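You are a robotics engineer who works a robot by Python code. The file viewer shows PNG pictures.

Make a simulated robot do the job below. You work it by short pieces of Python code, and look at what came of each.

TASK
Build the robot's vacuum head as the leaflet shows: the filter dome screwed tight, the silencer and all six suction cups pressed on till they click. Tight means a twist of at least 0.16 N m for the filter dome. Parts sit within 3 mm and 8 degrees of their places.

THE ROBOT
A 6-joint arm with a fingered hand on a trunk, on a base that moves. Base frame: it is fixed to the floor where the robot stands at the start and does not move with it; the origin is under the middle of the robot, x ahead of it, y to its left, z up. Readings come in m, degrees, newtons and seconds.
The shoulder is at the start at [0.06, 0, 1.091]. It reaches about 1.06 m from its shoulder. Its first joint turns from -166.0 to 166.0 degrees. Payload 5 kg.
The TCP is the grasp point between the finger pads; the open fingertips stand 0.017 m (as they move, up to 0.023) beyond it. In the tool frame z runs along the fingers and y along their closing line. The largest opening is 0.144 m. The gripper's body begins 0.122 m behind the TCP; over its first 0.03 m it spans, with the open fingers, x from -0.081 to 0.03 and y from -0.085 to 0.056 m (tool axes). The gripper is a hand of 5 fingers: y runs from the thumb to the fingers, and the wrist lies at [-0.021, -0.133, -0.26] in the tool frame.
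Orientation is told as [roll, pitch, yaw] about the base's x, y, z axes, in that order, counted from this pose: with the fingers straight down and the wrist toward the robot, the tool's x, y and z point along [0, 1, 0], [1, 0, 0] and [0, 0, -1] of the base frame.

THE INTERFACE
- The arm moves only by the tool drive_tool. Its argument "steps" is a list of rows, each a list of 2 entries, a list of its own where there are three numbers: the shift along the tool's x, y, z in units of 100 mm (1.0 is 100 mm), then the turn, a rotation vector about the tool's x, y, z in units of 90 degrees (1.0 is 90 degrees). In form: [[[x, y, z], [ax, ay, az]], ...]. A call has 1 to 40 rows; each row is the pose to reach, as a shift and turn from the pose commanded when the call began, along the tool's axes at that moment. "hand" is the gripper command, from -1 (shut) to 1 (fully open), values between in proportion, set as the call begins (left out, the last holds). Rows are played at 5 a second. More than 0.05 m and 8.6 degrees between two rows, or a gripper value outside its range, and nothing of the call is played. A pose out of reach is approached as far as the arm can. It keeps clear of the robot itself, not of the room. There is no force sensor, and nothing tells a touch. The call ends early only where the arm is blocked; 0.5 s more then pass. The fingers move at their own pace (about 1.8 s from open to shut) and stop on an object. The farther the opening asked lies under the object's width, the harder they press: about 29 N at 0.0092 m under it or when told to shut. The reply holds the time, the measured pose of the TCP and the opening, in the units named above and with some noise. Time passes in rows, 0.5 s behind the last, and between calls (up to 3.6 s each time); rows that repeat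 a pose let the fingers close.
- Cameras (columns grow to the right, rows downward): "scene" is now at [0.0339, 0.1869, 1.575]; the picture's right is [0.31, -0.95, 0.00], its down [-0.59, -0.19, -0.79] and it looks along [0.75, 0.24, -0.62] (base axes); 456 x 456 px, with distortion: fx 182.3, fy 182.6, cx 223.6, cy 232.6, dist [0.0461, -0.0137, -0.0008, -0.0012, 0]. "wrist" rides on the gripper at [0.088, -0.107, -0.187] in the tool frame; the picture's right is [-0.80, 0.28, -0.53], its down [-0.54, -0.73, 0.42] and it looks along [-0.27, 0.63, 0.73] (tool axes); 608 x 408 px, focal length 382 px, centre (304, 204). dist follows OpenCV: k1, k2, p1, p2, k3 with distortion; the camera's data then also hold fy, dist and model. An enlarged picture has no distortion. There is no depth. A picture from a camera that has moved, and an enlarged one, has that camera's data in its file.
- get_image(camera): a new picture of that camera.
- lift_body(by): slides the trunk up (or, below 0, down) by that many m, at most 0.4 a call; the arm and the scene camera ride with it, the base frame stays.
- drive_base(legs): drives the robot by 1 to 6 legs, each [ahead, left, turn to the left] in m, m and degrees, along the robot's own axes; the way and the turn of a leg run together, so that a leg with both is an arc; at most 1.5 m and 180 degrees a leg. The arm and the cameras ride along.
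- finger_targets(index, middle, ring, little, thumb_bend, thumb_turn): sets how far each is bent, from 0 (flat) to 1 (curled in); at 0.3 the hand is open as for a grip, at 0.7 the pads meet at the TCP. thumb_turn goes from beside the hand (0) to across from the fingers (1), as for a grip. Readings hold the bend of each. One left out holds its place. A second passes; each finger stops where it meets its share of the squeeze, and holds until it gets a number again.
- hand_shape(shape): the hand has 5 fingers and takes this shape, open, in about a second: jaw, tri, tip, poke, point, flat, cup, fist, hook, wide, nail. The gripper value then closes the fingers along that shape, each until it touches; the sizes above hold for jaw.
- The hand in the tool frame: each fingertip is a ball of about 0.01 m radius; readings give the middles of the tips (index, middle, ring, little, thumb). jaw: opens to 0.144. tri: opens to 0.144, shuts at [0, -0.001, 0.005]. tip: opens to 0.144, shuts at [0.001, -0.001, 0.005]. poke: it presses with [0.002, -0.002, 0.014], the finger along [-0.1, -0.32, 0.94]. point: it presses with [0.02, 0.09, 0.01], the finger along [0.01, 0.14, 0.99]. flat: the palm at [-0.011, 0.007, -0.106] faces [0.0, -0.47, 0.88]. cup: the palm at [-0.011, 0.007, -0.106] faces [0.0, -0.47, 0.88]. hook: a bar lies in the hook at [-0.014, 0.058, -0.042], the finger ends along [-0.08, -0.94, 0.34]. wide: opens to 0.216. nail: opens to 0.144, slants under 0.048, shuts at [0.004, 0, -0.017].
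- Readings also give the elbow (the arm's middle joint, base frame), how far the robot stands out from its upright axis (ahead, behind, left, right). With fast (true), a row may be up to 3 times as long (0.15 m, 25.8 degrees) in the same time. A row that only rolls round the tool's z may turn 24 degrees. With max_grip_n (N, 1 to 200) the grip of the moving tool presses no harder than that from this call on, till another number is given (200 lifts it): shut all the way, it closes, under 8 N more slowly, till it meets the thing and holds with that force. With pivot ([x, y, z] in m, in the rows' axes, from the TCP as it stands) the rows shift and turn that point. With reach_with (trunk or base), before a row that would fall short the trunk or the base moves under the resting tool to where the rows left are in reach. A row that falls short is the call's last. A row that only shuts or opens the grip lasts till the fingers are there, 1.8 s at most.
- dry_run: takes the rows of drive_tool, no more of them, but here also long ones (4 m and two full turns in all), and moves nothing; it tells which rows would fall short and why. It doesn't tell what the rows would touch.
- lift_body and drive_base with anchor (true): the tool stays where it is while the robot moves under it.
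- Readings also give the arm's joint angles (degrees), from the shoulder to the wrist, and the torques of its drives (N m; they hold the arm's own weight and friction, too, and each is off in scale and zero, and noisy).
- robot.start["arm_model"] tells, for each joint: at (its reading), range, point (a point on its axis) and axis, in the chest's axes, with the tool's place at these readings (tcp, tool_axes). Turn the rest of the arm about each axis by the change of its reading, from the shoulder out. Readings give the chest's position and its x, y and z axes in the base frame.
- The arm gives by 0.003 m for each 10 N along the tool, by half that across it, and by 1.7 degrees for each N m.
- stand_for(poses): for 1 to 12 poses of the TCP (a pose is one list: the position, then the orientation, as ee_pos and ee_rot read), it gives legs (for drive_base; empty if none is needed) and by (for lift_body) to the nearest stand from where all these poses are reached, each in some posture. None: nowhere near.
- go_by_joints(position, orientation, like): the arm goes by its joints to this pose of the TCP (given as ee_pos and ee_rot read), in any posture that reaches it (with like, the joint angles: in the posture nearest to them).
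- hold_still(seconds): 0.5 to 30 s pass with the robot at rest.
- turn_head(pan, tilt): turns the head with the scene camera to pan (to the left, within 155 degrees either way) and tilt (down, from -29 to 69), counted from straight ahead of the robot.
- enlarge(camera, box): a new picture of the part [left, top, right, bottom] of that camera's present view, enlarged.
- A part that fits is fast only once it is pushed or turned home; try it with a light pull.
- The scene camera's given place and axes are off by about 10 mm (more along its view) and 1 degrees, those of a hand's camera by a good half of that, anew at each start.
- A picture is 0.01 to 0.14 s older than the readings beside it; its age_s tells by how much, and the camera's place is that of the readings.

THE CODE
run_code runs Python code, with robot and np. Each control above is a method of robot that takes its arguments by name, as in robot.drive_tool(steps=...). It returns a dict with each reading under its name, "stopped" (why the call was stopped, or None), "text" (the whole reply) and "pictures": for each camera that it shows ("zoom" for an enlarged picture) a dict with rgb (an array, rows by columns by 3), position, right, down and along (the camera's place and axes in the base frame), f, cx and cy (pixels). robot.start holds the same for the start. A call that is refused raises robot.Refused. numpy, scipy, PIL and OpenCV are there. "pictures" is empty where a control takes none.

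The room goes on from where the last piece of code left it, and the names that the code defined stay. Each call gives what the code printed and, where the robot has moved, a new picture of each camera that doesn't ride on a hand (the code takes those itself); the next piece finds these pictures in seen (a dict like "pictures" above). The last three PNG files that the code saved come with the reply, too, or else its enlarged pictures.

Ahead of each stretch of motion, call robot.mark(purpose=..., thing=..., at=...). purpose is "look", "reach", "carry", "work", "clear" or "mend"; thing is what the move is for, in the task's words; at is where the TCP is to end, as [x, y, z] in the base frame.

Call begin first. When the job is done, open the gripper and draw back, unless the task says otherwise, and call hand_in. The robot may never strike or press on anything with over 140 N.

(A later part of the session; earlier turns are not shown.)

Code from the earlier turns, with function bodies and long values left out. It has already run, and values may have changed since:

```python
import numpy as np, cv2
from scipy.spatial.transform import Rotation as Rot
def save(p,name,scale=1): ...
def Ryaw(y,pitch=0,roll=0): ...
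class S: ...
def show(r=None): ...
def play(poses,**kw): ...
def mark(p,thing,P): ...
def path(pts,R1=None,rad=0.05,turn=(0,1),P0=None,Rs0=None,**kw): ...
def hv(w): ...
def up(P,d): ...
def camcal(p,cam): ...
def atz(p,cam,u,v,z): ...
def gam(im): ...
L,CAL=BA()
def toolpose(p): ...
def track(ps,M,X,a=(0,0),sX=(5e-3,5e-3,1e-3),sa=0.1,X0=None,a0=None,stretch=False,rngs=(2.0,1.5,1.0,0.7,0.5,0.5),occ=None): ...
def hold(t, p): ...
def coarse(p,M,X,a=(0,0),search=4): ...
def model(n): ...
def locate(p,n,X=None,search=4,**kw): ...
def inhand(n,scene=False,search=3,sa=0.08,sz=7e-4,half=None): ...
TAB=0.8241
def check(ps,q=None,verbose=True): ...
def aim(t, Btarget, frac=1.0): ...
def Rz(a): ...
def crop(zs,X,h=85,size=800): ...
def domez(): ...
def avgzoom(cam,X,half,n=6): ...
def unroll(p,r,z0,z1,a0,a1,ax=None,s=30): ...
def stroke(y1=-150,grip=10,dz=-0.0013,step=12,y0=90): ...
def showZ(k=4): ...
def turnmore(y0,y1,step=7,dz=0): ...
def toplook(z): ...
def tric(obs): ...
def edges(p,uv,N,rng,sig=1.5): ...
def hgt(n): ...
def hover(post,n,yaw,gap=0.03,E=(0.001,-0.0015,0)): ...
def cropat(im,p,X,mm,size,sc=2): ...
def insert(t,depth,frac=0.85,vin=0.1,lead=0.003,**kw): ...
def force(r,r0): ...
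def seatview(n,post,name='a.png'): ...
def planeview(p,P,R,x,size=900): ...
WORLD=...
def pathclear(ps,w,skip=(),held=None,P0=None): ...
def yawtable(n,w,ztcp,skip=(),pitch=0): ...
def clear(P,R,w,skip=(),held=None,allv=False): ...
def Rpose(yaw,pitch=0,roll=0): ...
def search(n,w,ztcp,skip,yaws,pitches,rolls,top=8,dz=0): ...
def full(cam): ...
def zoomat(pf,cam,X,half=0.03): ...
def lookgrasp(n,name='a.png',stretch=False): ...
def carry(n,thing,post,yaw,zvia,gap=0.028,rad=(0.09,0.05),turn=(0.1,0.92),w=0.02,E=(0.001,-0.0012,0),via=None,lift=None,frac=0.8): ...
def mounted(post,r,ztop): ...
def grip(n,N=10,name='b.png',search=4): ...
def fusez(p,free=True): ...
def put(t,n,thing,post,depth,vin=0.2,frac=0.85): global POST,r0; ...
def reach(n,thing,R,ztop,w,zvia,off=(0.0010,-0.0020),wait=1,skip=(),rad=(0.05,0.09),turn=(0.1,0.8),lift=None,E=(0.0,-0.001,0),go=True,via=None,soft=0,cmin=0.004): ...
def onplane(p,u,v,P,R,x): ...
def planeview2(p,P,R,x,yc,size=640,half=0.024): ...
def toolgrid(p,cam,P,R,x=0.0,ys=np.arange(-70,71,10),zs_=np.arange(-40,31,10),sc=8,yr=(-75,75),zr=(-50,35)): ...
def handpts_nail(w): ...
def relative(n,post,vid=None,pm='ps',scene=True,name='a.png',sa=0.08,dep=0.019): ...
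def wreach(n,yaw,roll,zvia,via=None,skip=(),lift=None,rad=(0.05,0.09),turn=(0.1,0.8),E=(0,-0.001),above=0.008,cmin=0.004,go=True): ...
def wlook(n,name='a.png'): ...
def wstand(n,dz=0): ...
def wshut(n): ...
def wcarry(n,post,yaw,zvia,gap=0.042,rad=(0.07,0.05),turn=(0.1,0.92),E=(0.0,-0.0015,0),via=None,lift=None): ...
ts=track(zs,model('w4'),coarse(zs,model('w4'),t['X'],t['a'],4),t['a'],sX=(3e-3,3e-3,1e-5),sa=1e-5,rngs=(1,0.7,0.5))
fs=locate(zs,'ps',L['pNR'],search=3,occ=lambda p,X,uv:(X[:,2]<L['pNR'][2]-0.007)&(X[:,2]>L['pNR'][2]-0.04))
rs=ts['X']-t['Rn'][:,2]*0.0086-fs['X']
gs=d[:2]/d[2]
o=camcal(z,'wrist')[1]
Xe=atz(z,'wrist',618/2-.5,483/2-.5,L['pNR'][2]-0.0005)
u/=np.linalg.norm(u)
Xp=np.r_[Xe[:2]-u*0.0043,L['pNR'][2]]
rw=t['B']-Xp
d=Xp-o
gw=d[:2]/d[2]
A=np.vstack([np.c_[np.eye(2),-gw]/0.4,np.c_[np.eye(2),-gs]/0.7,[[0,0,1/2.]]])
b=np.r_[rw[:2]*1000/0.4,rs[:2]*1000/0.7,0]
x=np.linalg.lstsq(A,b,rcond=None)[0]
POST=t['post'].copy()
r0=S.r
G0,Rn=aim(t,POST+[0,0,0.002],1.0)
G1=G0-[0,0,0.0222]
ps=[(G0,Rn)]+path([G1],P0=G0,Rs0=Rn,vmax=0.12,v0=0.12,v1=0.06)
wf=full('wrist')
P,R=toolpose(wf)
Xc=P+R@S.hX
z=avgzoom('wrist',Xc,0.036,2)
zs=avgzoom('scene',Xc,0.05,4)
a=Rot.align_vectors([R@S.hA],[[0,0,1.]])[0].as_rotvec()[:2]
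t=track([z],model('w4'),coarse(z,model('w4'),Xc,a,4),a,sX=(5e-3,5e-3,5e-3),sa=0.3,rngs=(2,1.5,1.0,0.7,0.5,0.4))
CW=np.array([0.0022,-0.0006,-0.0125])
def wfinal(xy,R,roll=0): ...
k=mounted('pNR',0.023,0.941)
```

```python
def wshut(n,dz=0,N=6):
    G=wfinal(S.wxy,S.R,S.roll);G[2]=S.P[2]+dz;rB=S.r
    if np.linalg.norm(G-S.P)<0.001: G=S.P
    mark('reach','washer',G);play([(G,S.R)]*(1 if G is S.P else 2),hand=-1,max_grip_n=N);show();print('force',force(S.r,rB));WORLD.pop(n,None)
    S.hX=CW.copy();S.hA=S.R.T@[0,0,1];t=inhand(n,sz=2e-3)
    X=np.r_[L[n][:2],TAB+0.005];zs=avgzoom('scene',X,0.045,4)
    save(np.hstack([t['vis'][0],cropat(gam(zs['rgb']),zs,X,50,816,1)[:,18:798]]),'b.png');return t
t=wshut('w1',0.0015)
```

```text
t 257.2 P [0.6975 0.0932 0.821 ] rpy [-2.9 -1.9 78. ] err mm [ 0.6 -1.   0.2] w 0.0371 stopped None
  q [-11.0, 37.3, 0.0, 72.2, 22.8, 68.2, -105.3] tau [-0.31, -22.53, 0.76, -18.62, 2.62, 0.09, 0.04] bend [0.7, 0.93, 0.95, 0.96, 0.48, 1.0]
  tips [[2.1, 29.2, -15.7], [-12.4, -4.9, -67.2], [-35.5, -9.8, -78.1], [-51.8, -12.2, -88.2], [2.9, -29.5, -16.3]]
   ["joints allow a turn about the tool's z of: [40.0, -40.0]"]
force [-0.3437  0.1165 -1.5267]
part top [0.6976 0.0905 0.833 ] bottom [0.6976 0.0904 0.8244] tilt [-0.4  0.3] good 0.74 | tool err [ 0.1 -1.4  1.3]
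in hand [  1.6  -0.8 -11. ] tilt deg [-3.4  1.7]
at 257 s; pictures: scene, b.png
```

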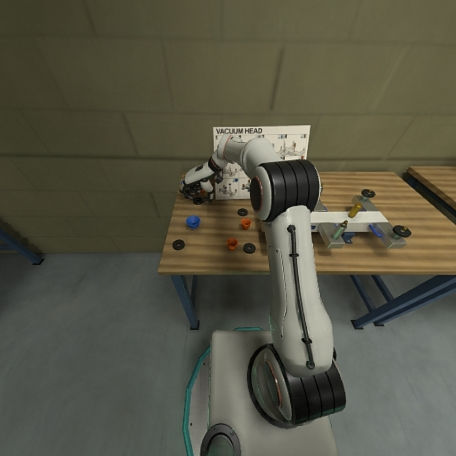

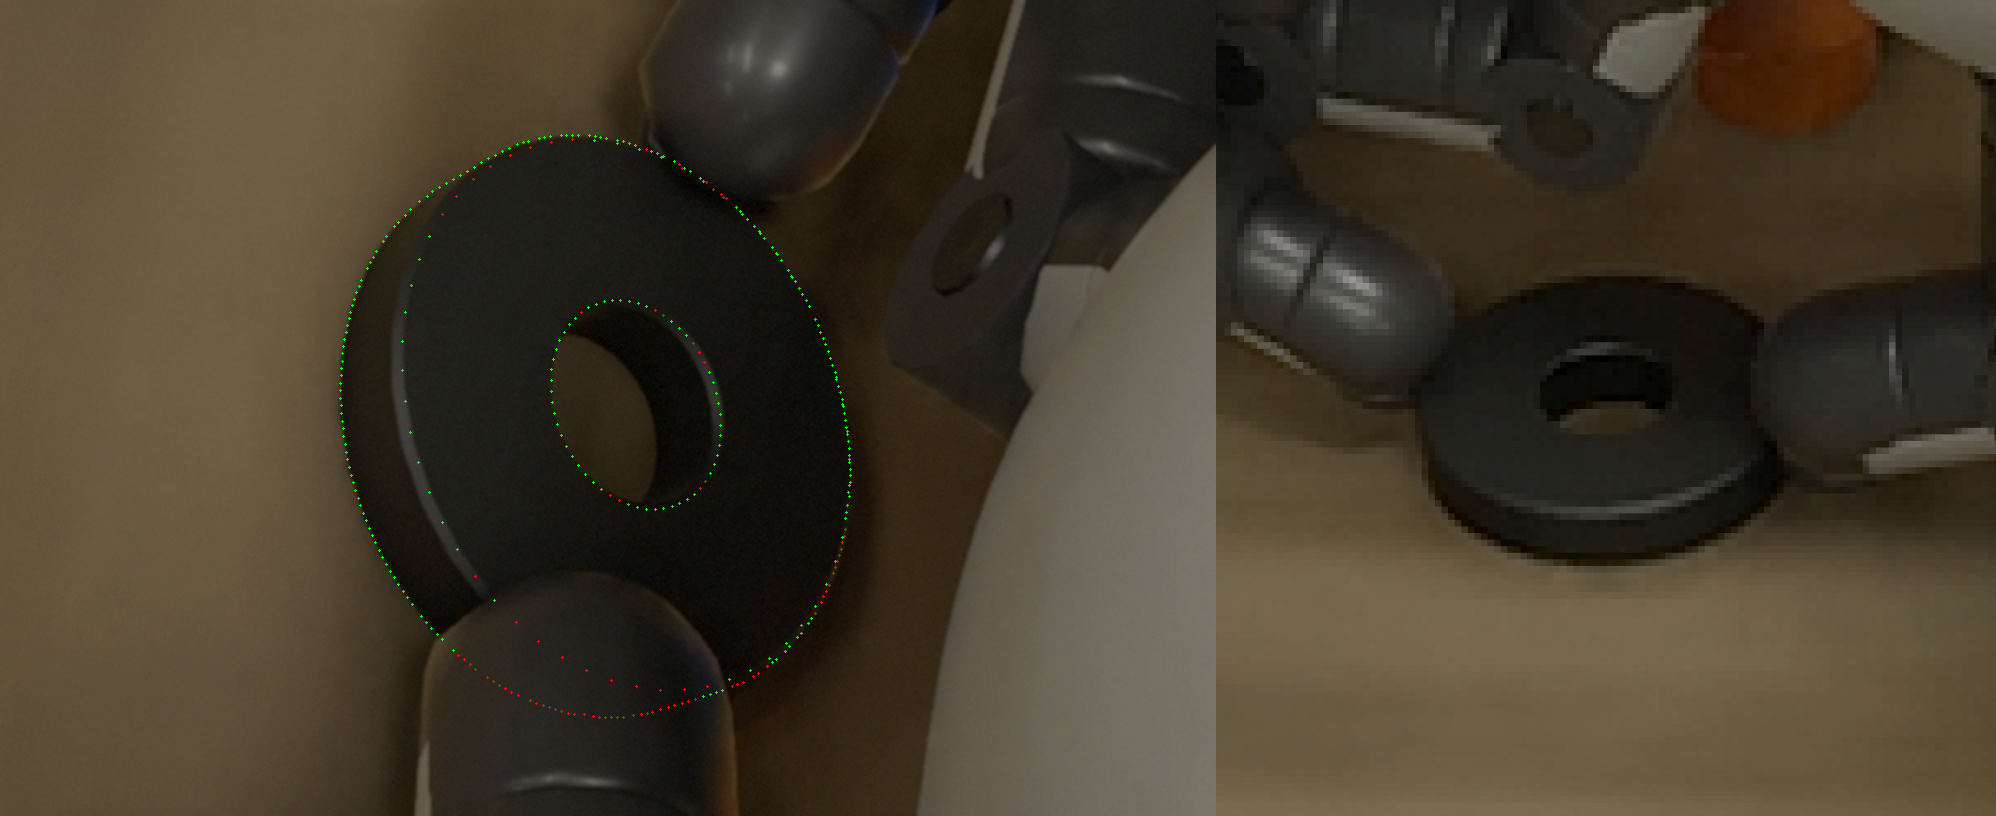

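```python
G=up(S.P,0.024)
mark('carry','washer',G)
play([(up(S.P,d),S.R) for d in (0.007,0.015,0.024)]);show()
t=inhand('w1',sz=2e-3,sa=0.2);zs=avgzoom('scene',t['X'],0.045,4)
save(np.hstack([t['vis'][0],cropat(gam(zs['rgb']),zs,t['X'],50,816,1)[:,18:798]]),'b.png')
```

```text
t 258.3 P [0.6984 0.0929 0.8445] rpy [-2.9 -2.  77.9] err mm [ 1.6 -1.4 -0.3] w 0.037 stopped None
  q [-11.0, 36.3, 0.0, 70.5, 20.8, 70.7, -104.1] tau [-0.38, -23.97, 0.49, -19.51, 2.62, 0.14, 0.13] bend [0.71, 1.0, 1.0, 1.0, 0.48, 1.0]
  tips [[2.6, 28.3, -16.0], [-11.6, -4.5, -81.5], [-35.3, -9.4, -91.4], [-51.9, -8.1, -98.7], [3.4, -31.3, -18.3]]
   ["joints allow a turn about the tool's z of: [50.0, -40.0]"]
part top [0.6966 0.091  0.8563] bottom [0.6967 0.0913 0.8477] tilt [ 1.9 -0.7] good 0.74 | tool err [-0.5 -0.4  0.8]
in hand [  2.1  -0.5 -10.8] tilt deg [-0.9  2.2]
at 258 s; pictures: scene, b.png
```

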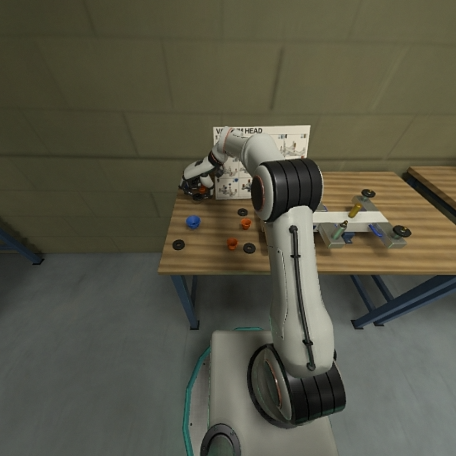

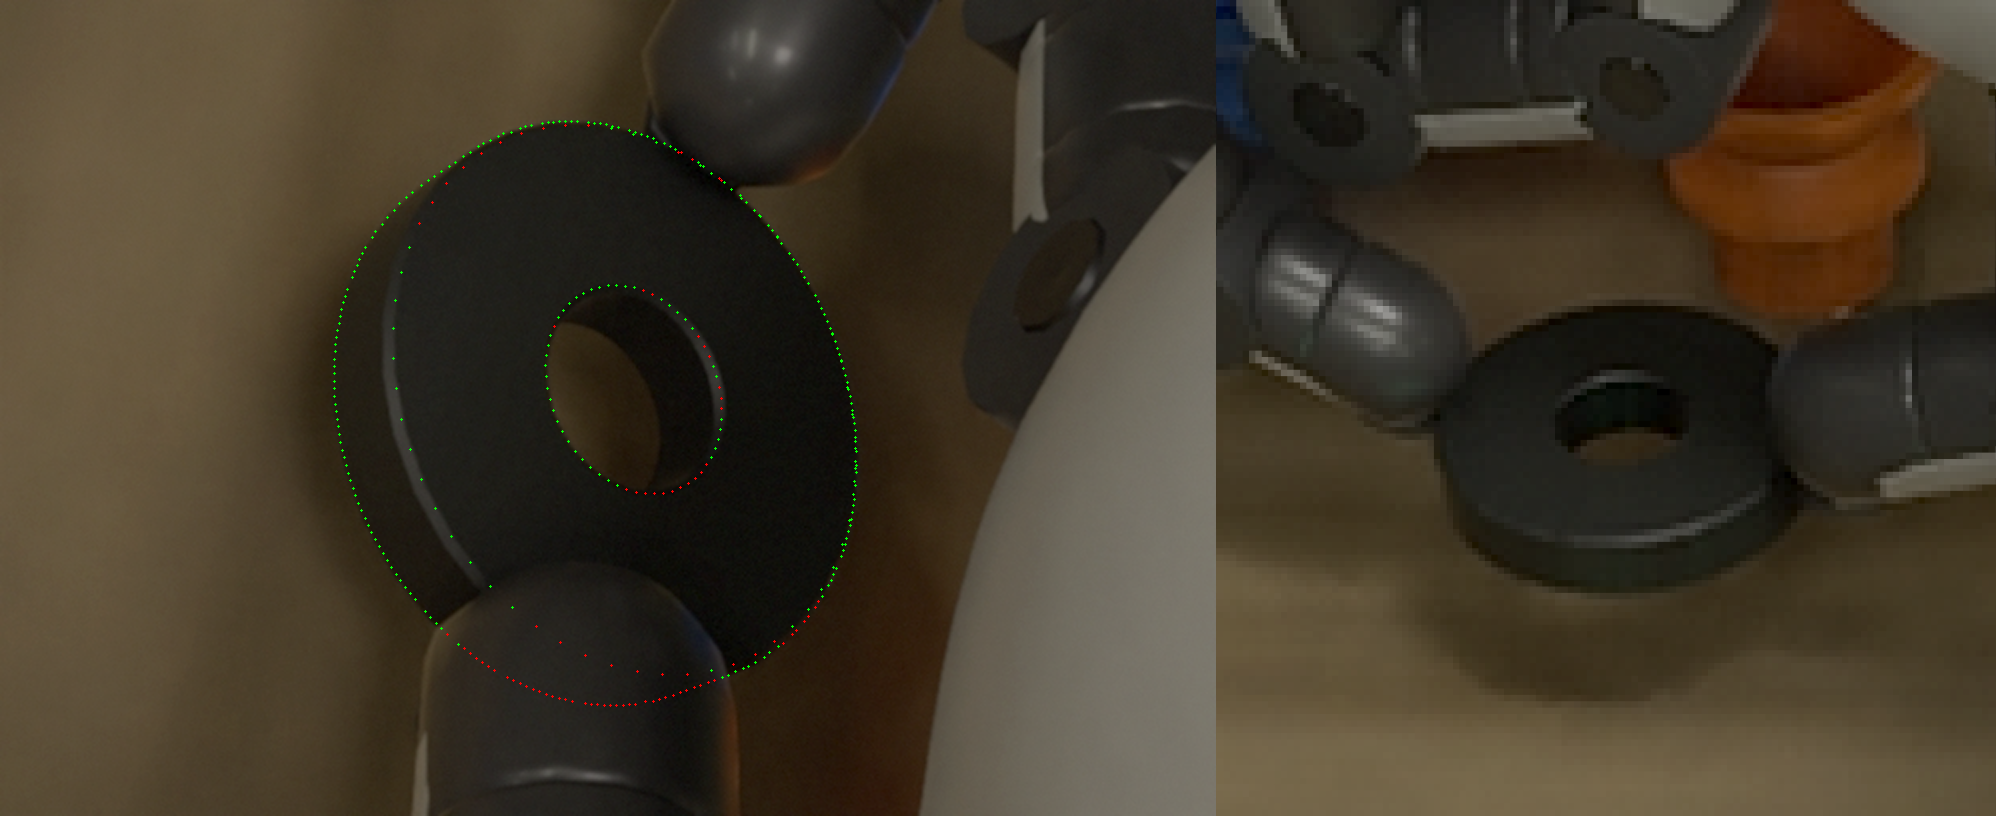

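```python
def wcarry(n,post,yaw,zvia,gap=0.042,rad=(0.07,0.05),turn=(0.1,0.92),E=(0.0,-0.0015,0),via=None,lift=None,slow=True,**kw):
    R=Ryaw(yaw);ax=R@S.hA;R=Rot.align_vectors([[0,0,1.]],[ax])[0].as_matrix()@R
    H=L[post]+[0,0,gap]-R@(S.hX-S.hA*hgt(n))-np.array(E);zv=max(zvia,H[2]+0.012)
    P1=up(S.P,0.007 if slow else 0)
    ps=[(P1,S.R)]*slow+path([np.r_[S.P[:2],lift or zv]]+(via or [])+[np.r_[H[:2],zv],H],R,rad=[rad[0]]+[0.08]*len(via or [])+[rad[1]],turn=turn,P0=P1,v0=0.1,acc=0.2,**kw);assert check(ps)
    c=pathclear(ps,0.041,(n,),held=(0.023,hgt(n)))
    if c>0.004: mark('carry','washer',H);play(ps);show();return True
    print('NOT MOVED');return False
if wcarry('w1','pFM',30,1.04,via=[np.array([0.88,0.0,1.02])],lift=0.94,slow=False,rad=(0.06,0.04)):
    t=relative('w1','pFM',sa=0.2)
```

```text
rows 18 ik err 0.0000 min sv 0.061 max step [5. 6. 0. 6. 2. 3. 3.] end [ 35.  17.   0.  74.  11.  86. -96.] min j6 71 max j4 88
least clearance 32 mm to o2
t 263.0 P [1.1919 0.0064 1.0213] rpy [-0.6 -2.  29.8] err mm [ 1.7 -0.9 -1.6] w 0.037 stopped None
  q [34.8, 17.1, 0.0, 74.1, 11.1, 86.5, -96.0] tau [-1.53, -18.98, 0.66, -19.26, 2.86, -0.21, 0.13] bend [0.71, 1.0, 1.0, 1.0, 0.48, 1.0]
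  tips [[2.6, 28.3, -16.0], [-12.6, -2.9, -84.1], [-35.7, -5.8, -93.0], [-51.5, -7.6, -100.3], [3.4, -31.3, -18.3]]
   ["joints allow a turn about the tool's z of: [160.0, -50.0]"]
part top [1.1891 0.0051 1.0334] bottom [1.1892 0.0051 1.0248] tilt [ 0.  -0.7] good 0.75 | tool err [ 0.4 -0.4 -0.1]
in hand [  2.1  -0.4 -10.7] tilt deg [-0.1  2.5]
scene rel [ 0.7  1.8 41.8]
wrist rel [ 0.5  2.6 41.8] post seen off by [-0.  -1.3] good 0.25 => rel [ 0.7  2.4 41.8]
at 263 s; pictures: scene, a.png
```

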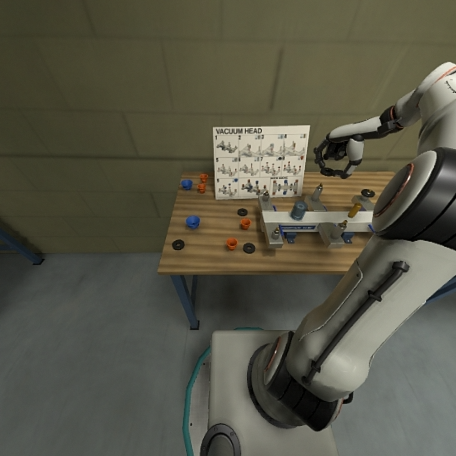

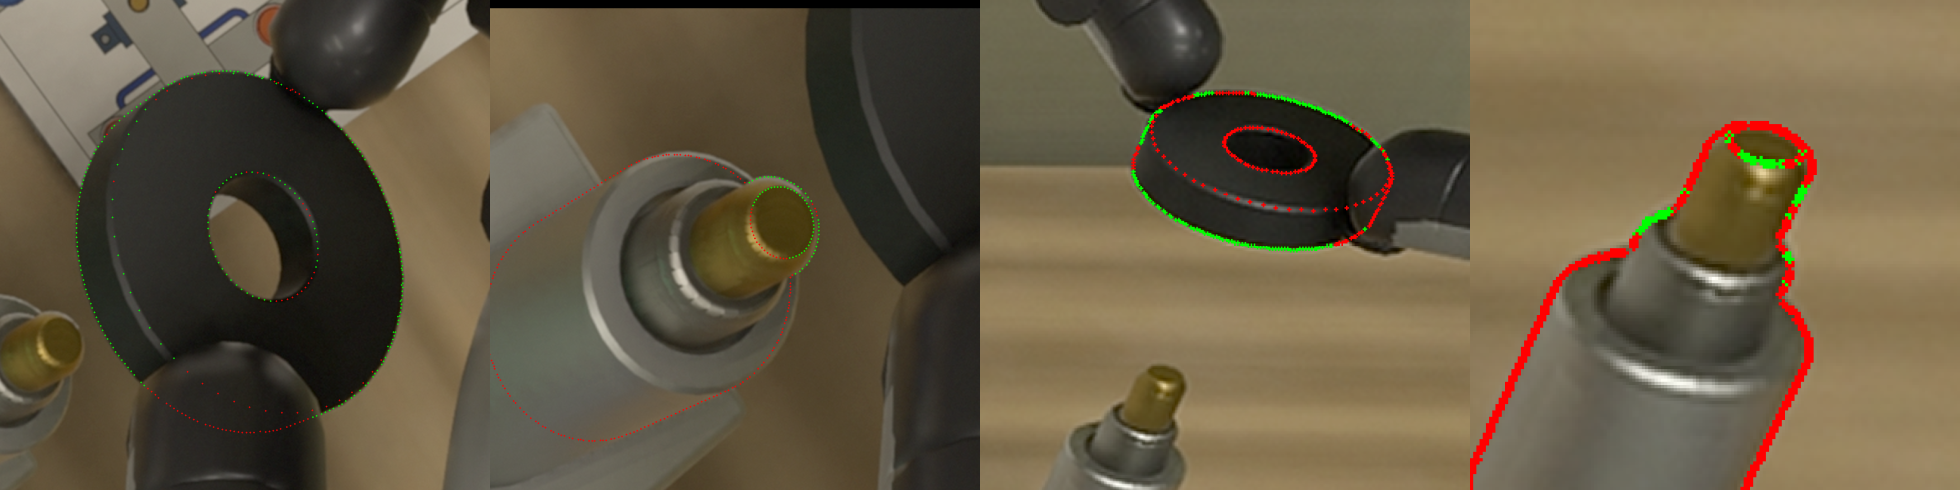

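```python
t=put(t,'w1','washer','pFM',0.0203,vin=0.15)
```

```text
t 265.0 P [1.1915 0.0035 0.9618] rpy [-0.2 -2.4 29.7] err mm [ 2.  -1.4  1.1] w 0.037 stopped None
  q [35.1, 17.0, 0.0, 82.9, 16.5, 78.5, -98.7] tau [-0.94, -19.7, 0.64, -19.99, 2.99, -0.03, 0.04] bend [0.71, 1.0, 1.0, 1.0, 0.48, 1.0]
  tips [[2.6, 28.3, -16.0], [-12.6, -2.9, -84.1], [-35.7, -5.8, -93.0], [-51.5, -7.6, -100.3], [3.4, -31.3, -18.3]]
   ["joints allow a turn about the tool's z of: [170.0, -60.0]"]
force [ 0.2044 -1.1152  1.7443]
part top [1.1894 0.0025 0.973 ] bottom [1.1894 0.0025 0.9644] tilt [-0.1 -0.2] good 0.75 | tool err [ 1.2 -0.6  1.6]
in hand [  2.1  -0.4 -10.7] tilt deg [0.1 2.5]
bottom rel. to post top [  0.9  -0.2 -18.6]
at 265 s; pictures: scene, a.png
```

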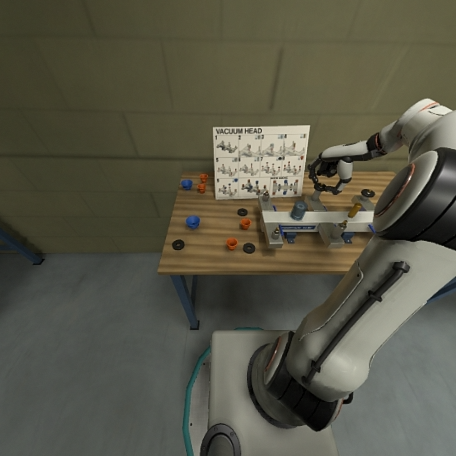

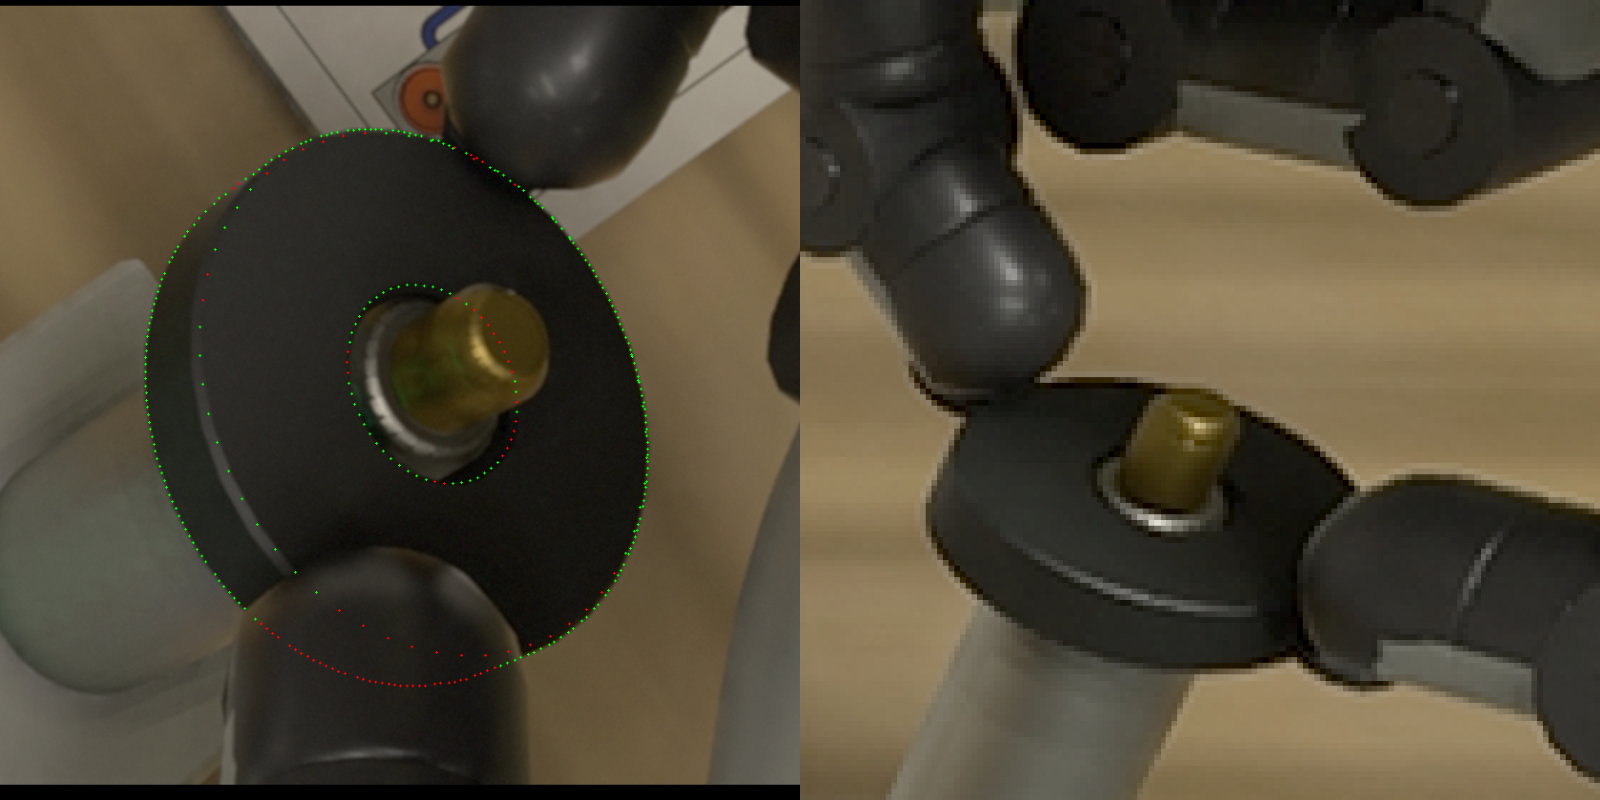

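```python
k=mounted('pFM',0.023,0.971)
if wreach('w5',60,0,0.93,via=[np.array([0.95,-0.08,1.02])],lift=1.03,skip=('pFM','pFM_962',k),above=0.0005,turn=(0.1,0.8),rad=(0.04,0.07)):
    f=wlook('w5')
```

```text
rows 20 ik err 0.0000 min sv 0.044 max step [6. 5. 0. 6. 6. 7. 5.] end [-28.  -2.   0. 126.  36.  33. -75.] min j6 33 max j4 126
least clearance 20 mm to b2
t 270.3 P [ 0.6465 -0.1679  0.8192] rpy [ 0.1 -2.  60. ] err mm [-0.2 -1.1 -0.5] w 0.0501 stopped None
  q [-27.9, -1.9, 0.0, 126.5, 36.5, 32.7, -75.5] tau [-0.35, -12.95, 0.92, -18.41, 1.48, -0.8, 0.07] bend [0.65, 0.93, 0.95, 0.96, 0.47, 1.0]
  tips [[2.0, 35.2, -13.7], [-12.0, -5.7, -67.3], [-34.8, -9.9, -78.4], [-51.9, -12.1, -88.0], [2.5, -36.1, -15.9]]
   ["joints allow a turn about the tool's z of: [10.0, -90.0]"]
w5 seen off by [-0.1  0.9] good 0.84 in tool [  2.1  -0.9 -12.1] by size [  2.1  -1.  -12.2] tool err [-0.4 -0.1  1. ] corr [ 0.3 -0.  -0.5]
at 270 s; pictures: scene, a.png
```

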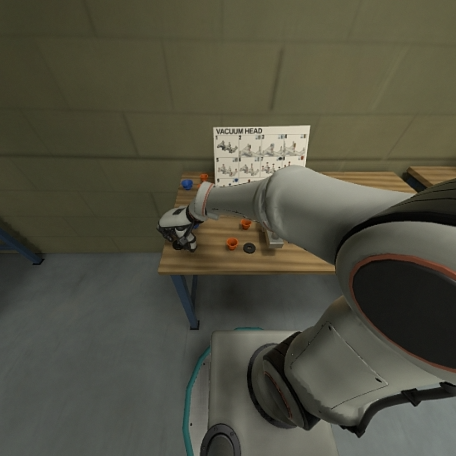

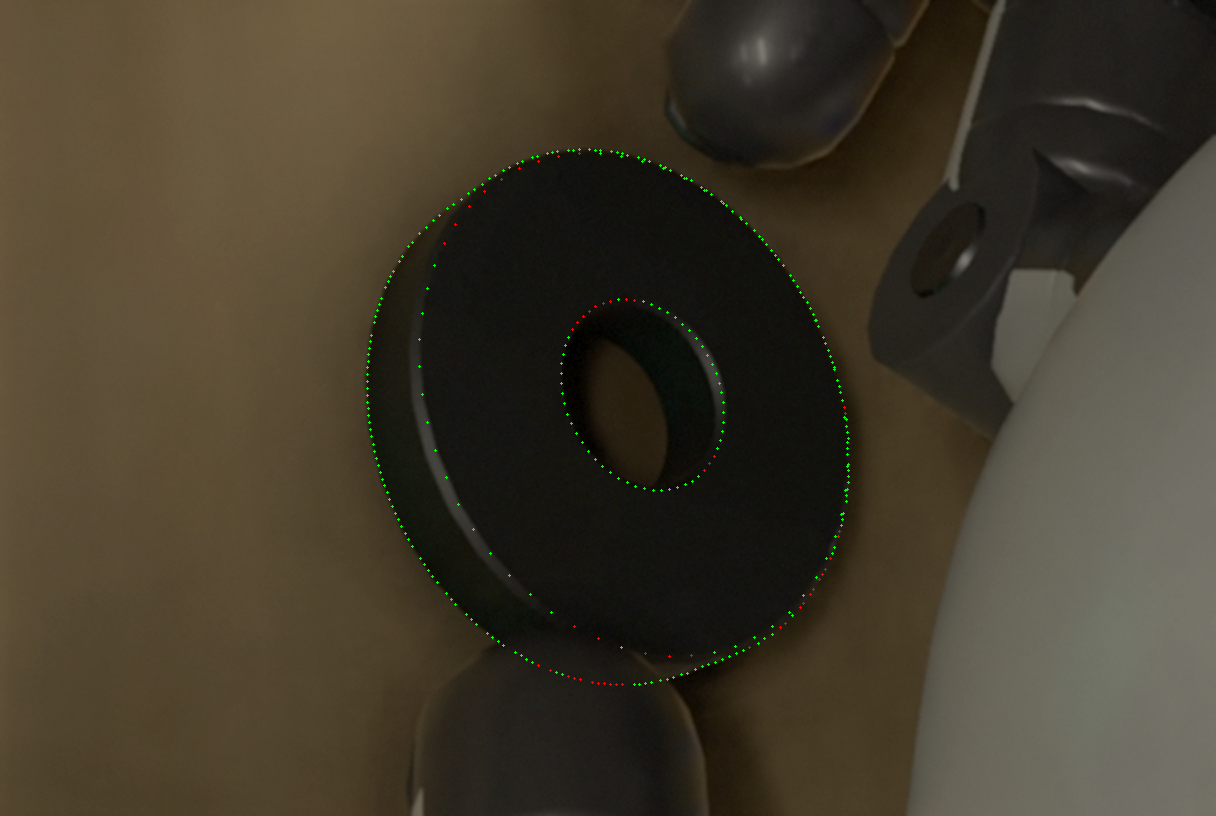

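```python
t=wshut('w5',0)
```

```text
t 271.6 P [ 0.6468 -0.1676  0.8191] rpy [-0.1 -2.1 59.9] err mm [-0.  -0.7 -0.6] w 0.0397 stopped None
  q [-27.8, -1.9, 0.0, 126.5, 36.7, 32.7, -75.7] tau [-0.65, -11.94, 0.58, -18.14, 1.31, -0.62, 0.08] bend [0.7, 0.97, 0.98, 0.99, 0.48, 1.0]
  tips [[3.2, 28.6, -16.8], [-12.5, -6.5, -74.7], [-34.3, -10.3, -85.6], [-51.1, -10.0, -93.9], [1.8, -29.2, -17.5]]
   ["joints allow a turn about the tool's z of: [10.0, -90.0]"]
force [-0.2776 -0.4627 -1.3754]
part top [ 0.6463 -0.1693  0.8328] bottom [ 0.6463 -0.1693  0.8242] tilt [-0.1  0.4] good 0.75 | tool err [-0.1  0.3  0.8]
in hand [  2.5  -0.6 -12.2] tilt deg [-0.3  1.9]
at 272 s; pictures: scene, b.png
```

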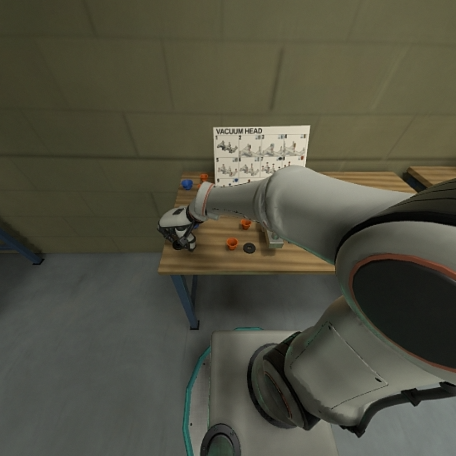

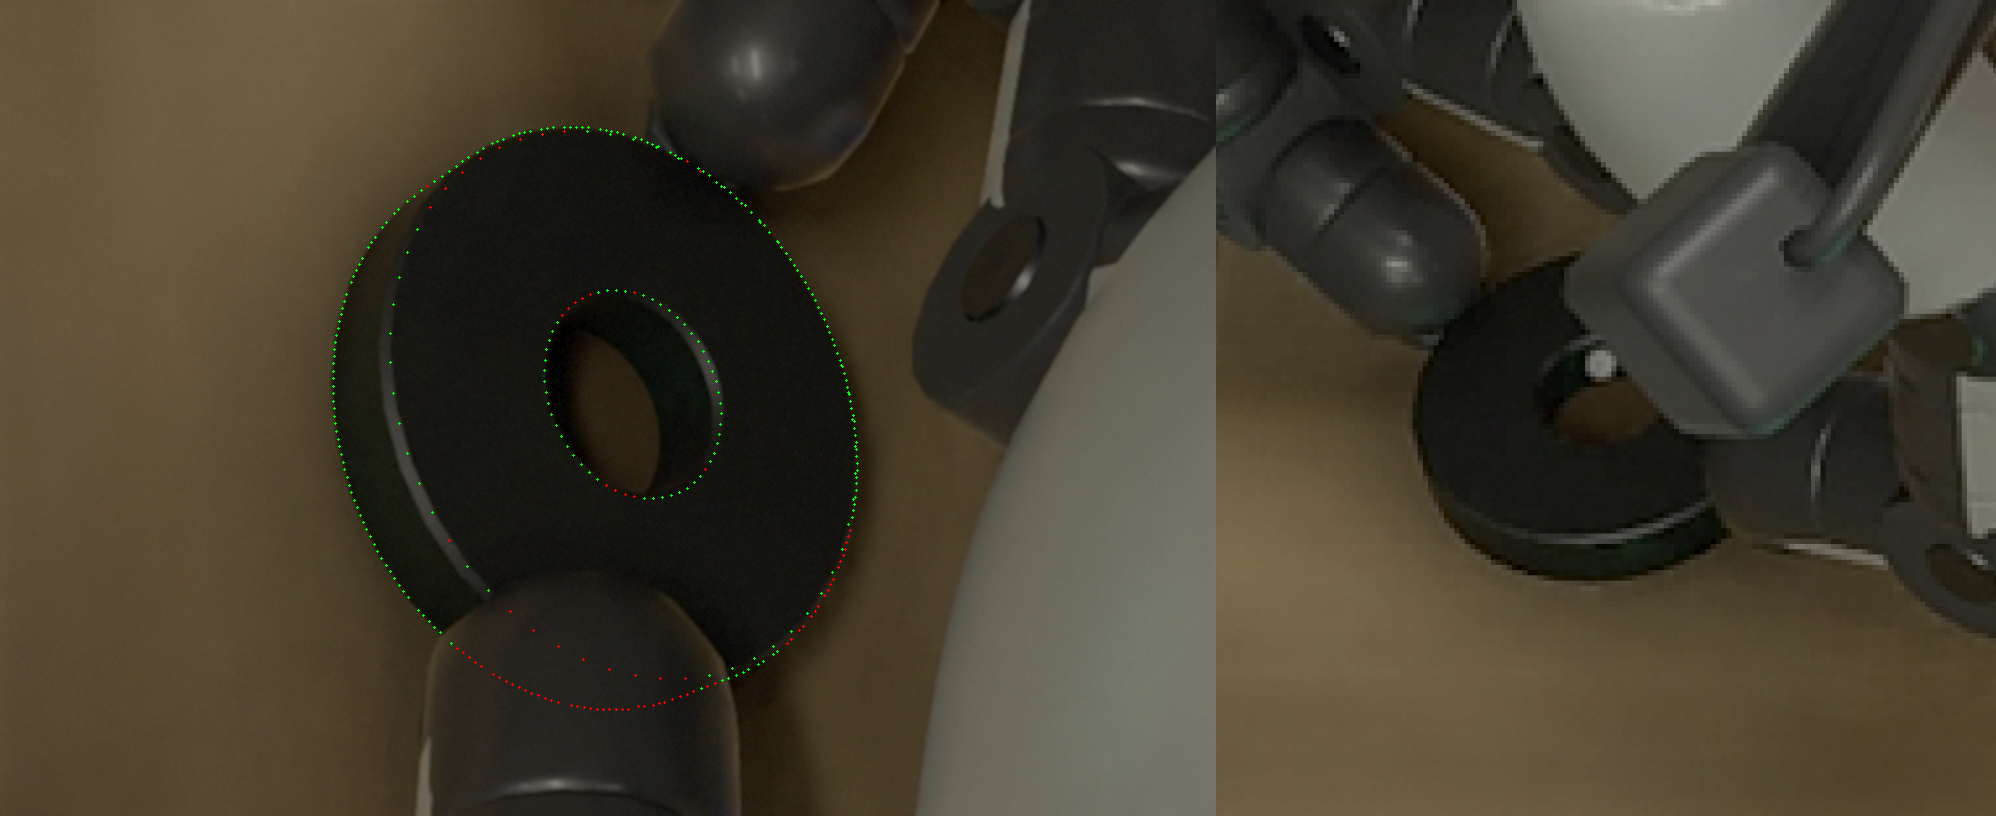

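```python
if wcarry('w5','pNM',35,1.04,via=[np.array([0.88,-0.185,1.02])],lift=0.92,rad=(0.06,0.04)):
    t=relative('w5','pNM',sa=0.2)
```

```text
rows 20 ik err 0.0000 min sv 0.045 max step [8. 4. 0. 3. 5. 6. 6.] end [  51.   -5.    0.  100.    8.  100. -121.] min j6 33 max j4 126
least clearance 22 mm to b2
t 276.1 P [ 1.192  -0.1948  1.0213] rpy [-0.1 -1.9 34.8] err mm [ 0.6 -2.6 -0.1] w 0.0371 stopped None
  q [51.0, -4.9, 0.0, 100.4, 8.4, 99.8, -120.9] tau [-0.85, -12.1, 0.5, -18.75, 3.02, 0.52, 0.15] bend [0.7, 0.98, 1.0, 1.0, 0.48, 1.0]
  tips [[2.6, 28.5, -15.2], [-12.6, -4.3, -77.6], [-36.3, -8.5, -87.8], [-52.2, -10.2, -95.9], [2.8, -29.3, -17.2]]
   ["joints allow a turn about the tool's z of: [60.0, -40.0]"]
part top [ 1.189  -0.1958  1.034 ] bottom [ 1.1886 -0.1963  1.0255] tilt [-3.   2.7] good 0.71 | tool err [-1.  -0.7  1. ]
in hand [  2.8  -1.1 -11.6] tilt deg [-4.   2.9]
scene rel [-2.  -0.4 42.5]
wrist rel [ 0.3  0.3 42.5] post seen off by [-1.6 -0.5] good 0.31 => rel [ 0.2  1.3 40.9]
at 276 s; pictures: scene, a.png
```

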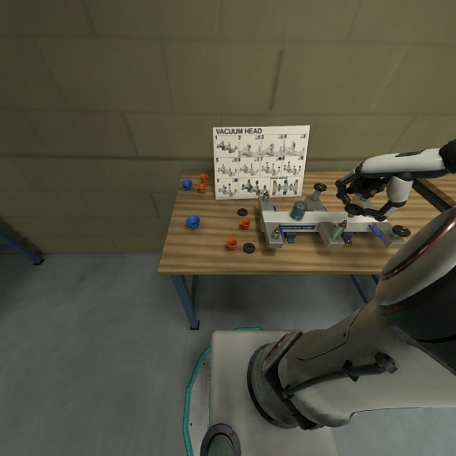

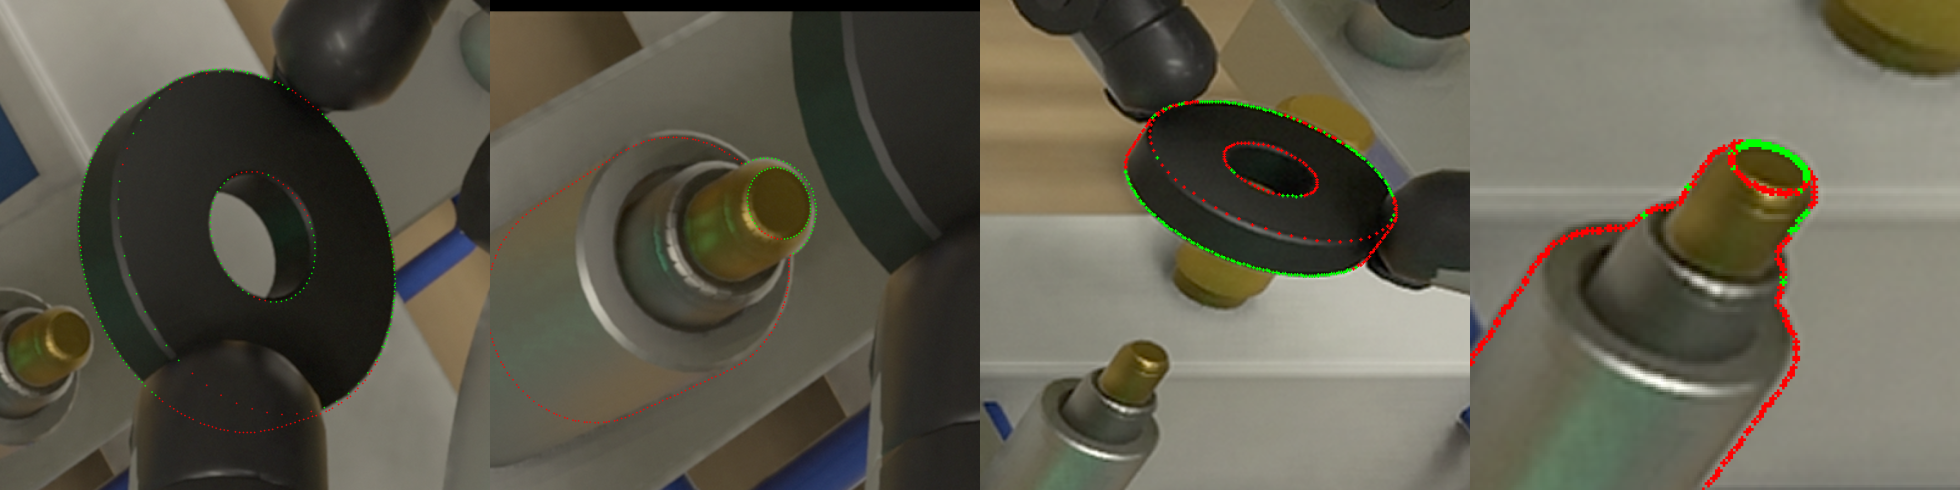

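```python
t['rel']=np.array([0.25,0.8,41.7])/1000;t['post']=t['B']-t['rel']
t=put(t,'w5','washer','pNM',0.0203,vin=0.15)
```

```text
t 278.2 P [ 1.192  -0.1948  0.9591] rpy [-3.9 -2.7 34.8] err mm [ 0.7 -1.9 -0.5] w 0.0373 stopped None
  q [51.4, -7.1, 0.0, 111.2, 15.6, 87.7, -124.4] tau [0.09, -9.27, 0.96, -17.41, 2.78, 0.25, 0.03] bend [0.7, 0.97, 0.99, 1.0, 0.48, 1.0]
  tips [[2.6, 28.5, -15.2], [-12.1, -4.4, -76.0], [-36.3, -8.1, -87.5], [-52.0, -10.3, -94.9], [2.0, -29.9, -17.2]]
   ["joints allow a turn about the tool's z of: [50.0, -40.0]"]
force [ 0.3369  0.6654 -3.9344]
part top [ 1.1897 -0.1967  0.9717] bottom [ 1.1897 -0.1968  0.9631] tilt [-0.5  0.2] good 0.77 | tool err [ 1.  -0.7  1.1]
in hand [  3.1  -0.5 -11.2] tilt deg [-4.3  3. ]
bottom rel. to post top [  1.3   0.3 -20.7]
at 278 s; pictures: scene, a.png
```

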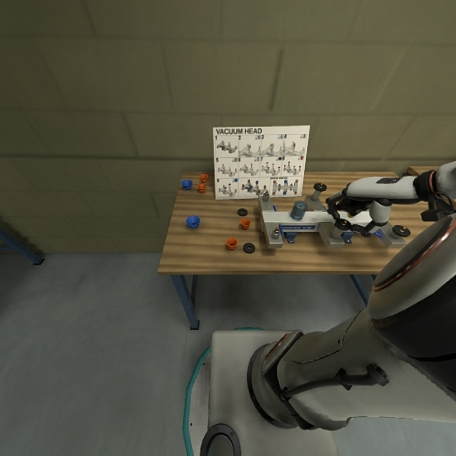

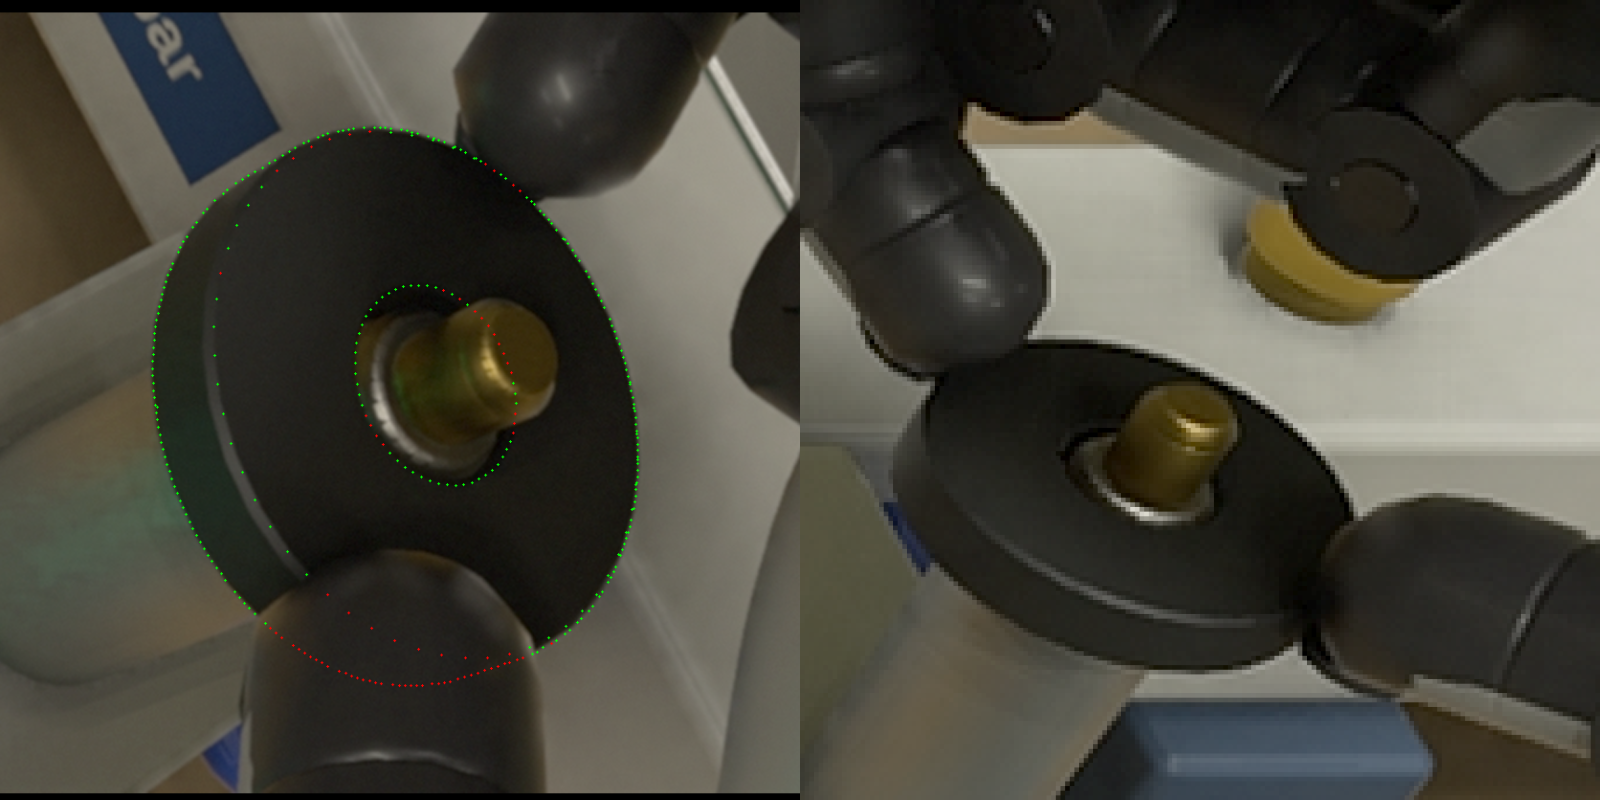

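```python
k=mounted('pNM',0.023,0.971)
if wreach('w3',40,7,1.0,via=[np.array([1.03,-0.08,1.02])],lift=1.02,skip=('pNM','pNM_962',k),above=0.0005,turn=(0.1,0.7),rad=(0.04,0.08)):
    f=wlook('w3')
```

```text
rows 16 ik err 0.0000 min sv 0.049 max step [7. 3. 0. 4. 6. 7. 7.] end [  3.  10.   0. 113.  35.  36. -88.] min j6 36 max j4 113
least clearance 8 mm to armL
t 282.9 P [0.9051 0.0167 0.8199] rpy [-6.9 -1.9 40. ] err mm [ 0.1 -1.3 -0.2] w 0.0499 stopped None
  q [3.3, 9.6, 0.0, 112.9, 35.1, 36.0, -88.0] tau [-0.88, -16.71, 0.43, -19.08, 1.64, -0.7, 0.09] bend [0.65, 0.93, 0.95, 0.96, 0.47, 1.0]
  tips [[2.7, 34.9, -13.5], [-12.7, -4.8, -66.6], [-34.6, -10.2, -77.7], [-51.3, -12.1, -86.7], [1.6, -36.8, -16.0]]
   ["joints allow a turn about the tool's z of: [10.0, -90.0]"]
w3 seen off by [0.5 0.3] good 0.78 in tool [  2.3  -1.3 -12.4] by size [  2.4  -1.4 -12.5] tool err [ 0.1 -0.2  0.7] corr [ 0.4 -0.6 -0.5]
at 283 s; pictures: scene, a.png
```

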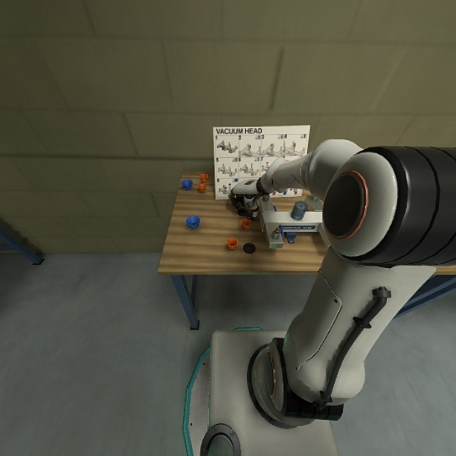

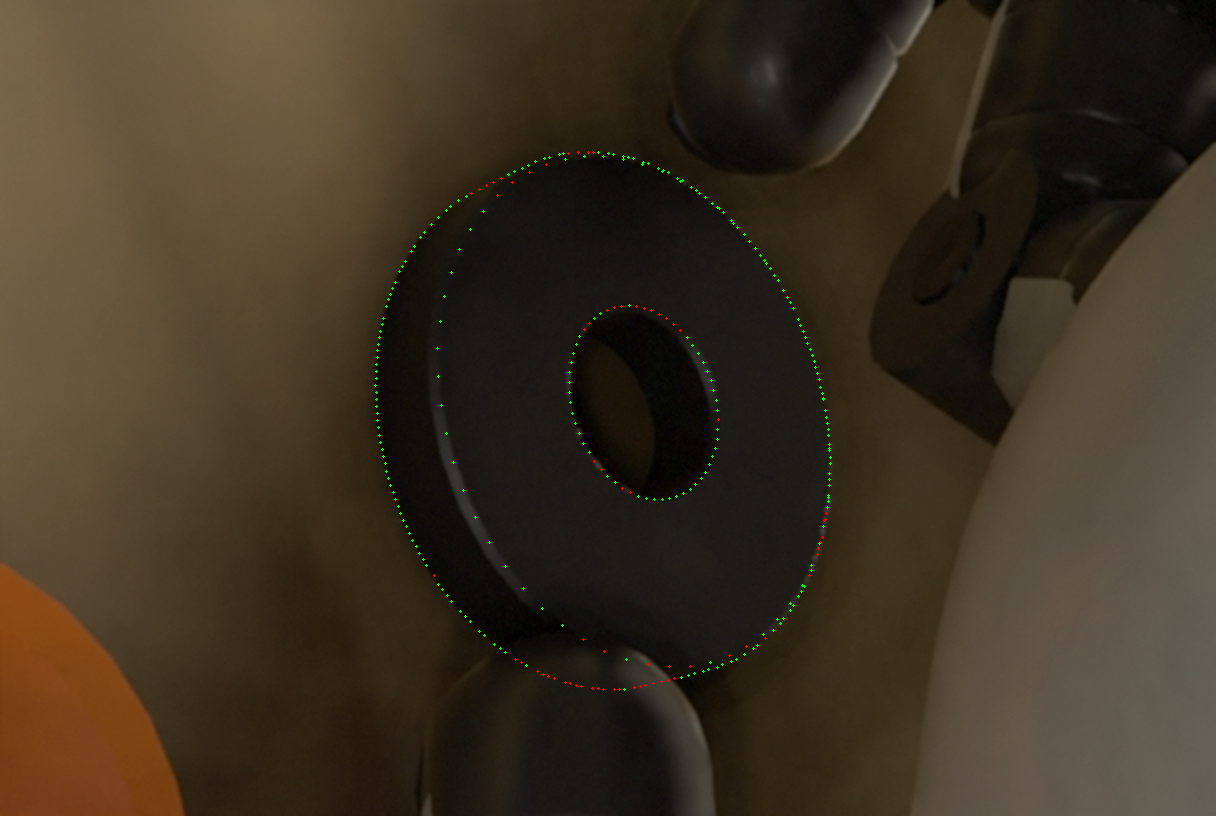

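```python
t=wshut('w3',0)
if t['good']>0.6 and 0.035<S.r['gripper_width']<0.042 and -13.8<S.hX[2]*1000<-10:
    if wcarry('w3','pFL',45,1.0,rad=(0.04,0.03),turn=(0.4,0.95)):
        t=relative('w3','pFL',sa=0.2)
```

```text
t 284.0 P [0.9052 0.0167 0.8203] rpy [-6.9 -1.9 40. ] err mm [ 0.2 -1.3  0.2] w 0.0375 stopped None
  q [3.3, 9.6, 0.0, 112.8, 35.0, 36.1, -88.0] tau [-0.52, -15.25, 0.79, -18.23, 1.45, -0.47, 0.09] bend [0.71, 0.95, 0.96, 0.98, 0.48, 1.0]
  tips [[3.3, 28.4, -16.1], [-12.0, -6.3, -71.8], [-35.2, -9.3, -82.5], [-50.7, -11.8, -89.6], [2.9, -30.9, -18.7]]
   ["joints allow a turn about the tool's z of: [10.0, -90.0]"]
force [ 0.3154 -1.1413 -1.6521]
part top [0.9032 0.0131 0.8328] bottom [0.9031 0.0131 0.8242] tilt [0.2 0.8] good 0.70 | tool err [ 0.3 -0.1  1.1]
in hand [  3.2  -2.  -12.2] tilt deg [-7.4  1.3]
rows 11 ik err 0.0000 min sv 0.050 max step [4. 2. 0. 5. 5. 7. 6.] end [ 14.   4.   0.  94.  15.  69. -93.] min j6 36 max j4 113
least clearance 11 mm to armL
t 286.6 P [0.9899 0.0074 0.9917] rpy [-7.5 -1.3 44.8] err mm [-0.5 -1.3 -0.2] w 0.0358 stopped None
  q [14.2, 4.2, 0.0, 94.3, 15.0, 68.9, -92.5] tau [-1.12, -15.1, 0.32, -20.91, 2.34, -0.49, 0.14] bend [0.71, 1.0, 1.0, 1.0, 0.48, 1.0]
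  tips [[3.3, 28.4, -16.1], [-12.1, -2.9, -83.5], [-36.0, -7.1, -92.4], [-52.2, -8.5, -99.4], [2.9, -30.9, -18.7]]
   ["joints allow a turn about the tool's z of: [180.0, -60.0]"]
part top [0.9881 0.0031 1.0037] bottom [0.9883 0.0033 0.9951] tilt [ 1.1 -1.5] good 0.76 | tool err [-0.7 -0.2  0.7]
in hand [  3.4  -2.4 -11.7] tilt deg [-5.7  1.7]
scene rel [-0.4 -0.3 42.2]
wrist rel [ 0.   0.3 42.2] post seen off by [-0.3  0.7] good 0.31 => rel [-0.   0.6 41.7]
at 287 s; pictures: scene, b.png, a.png
```

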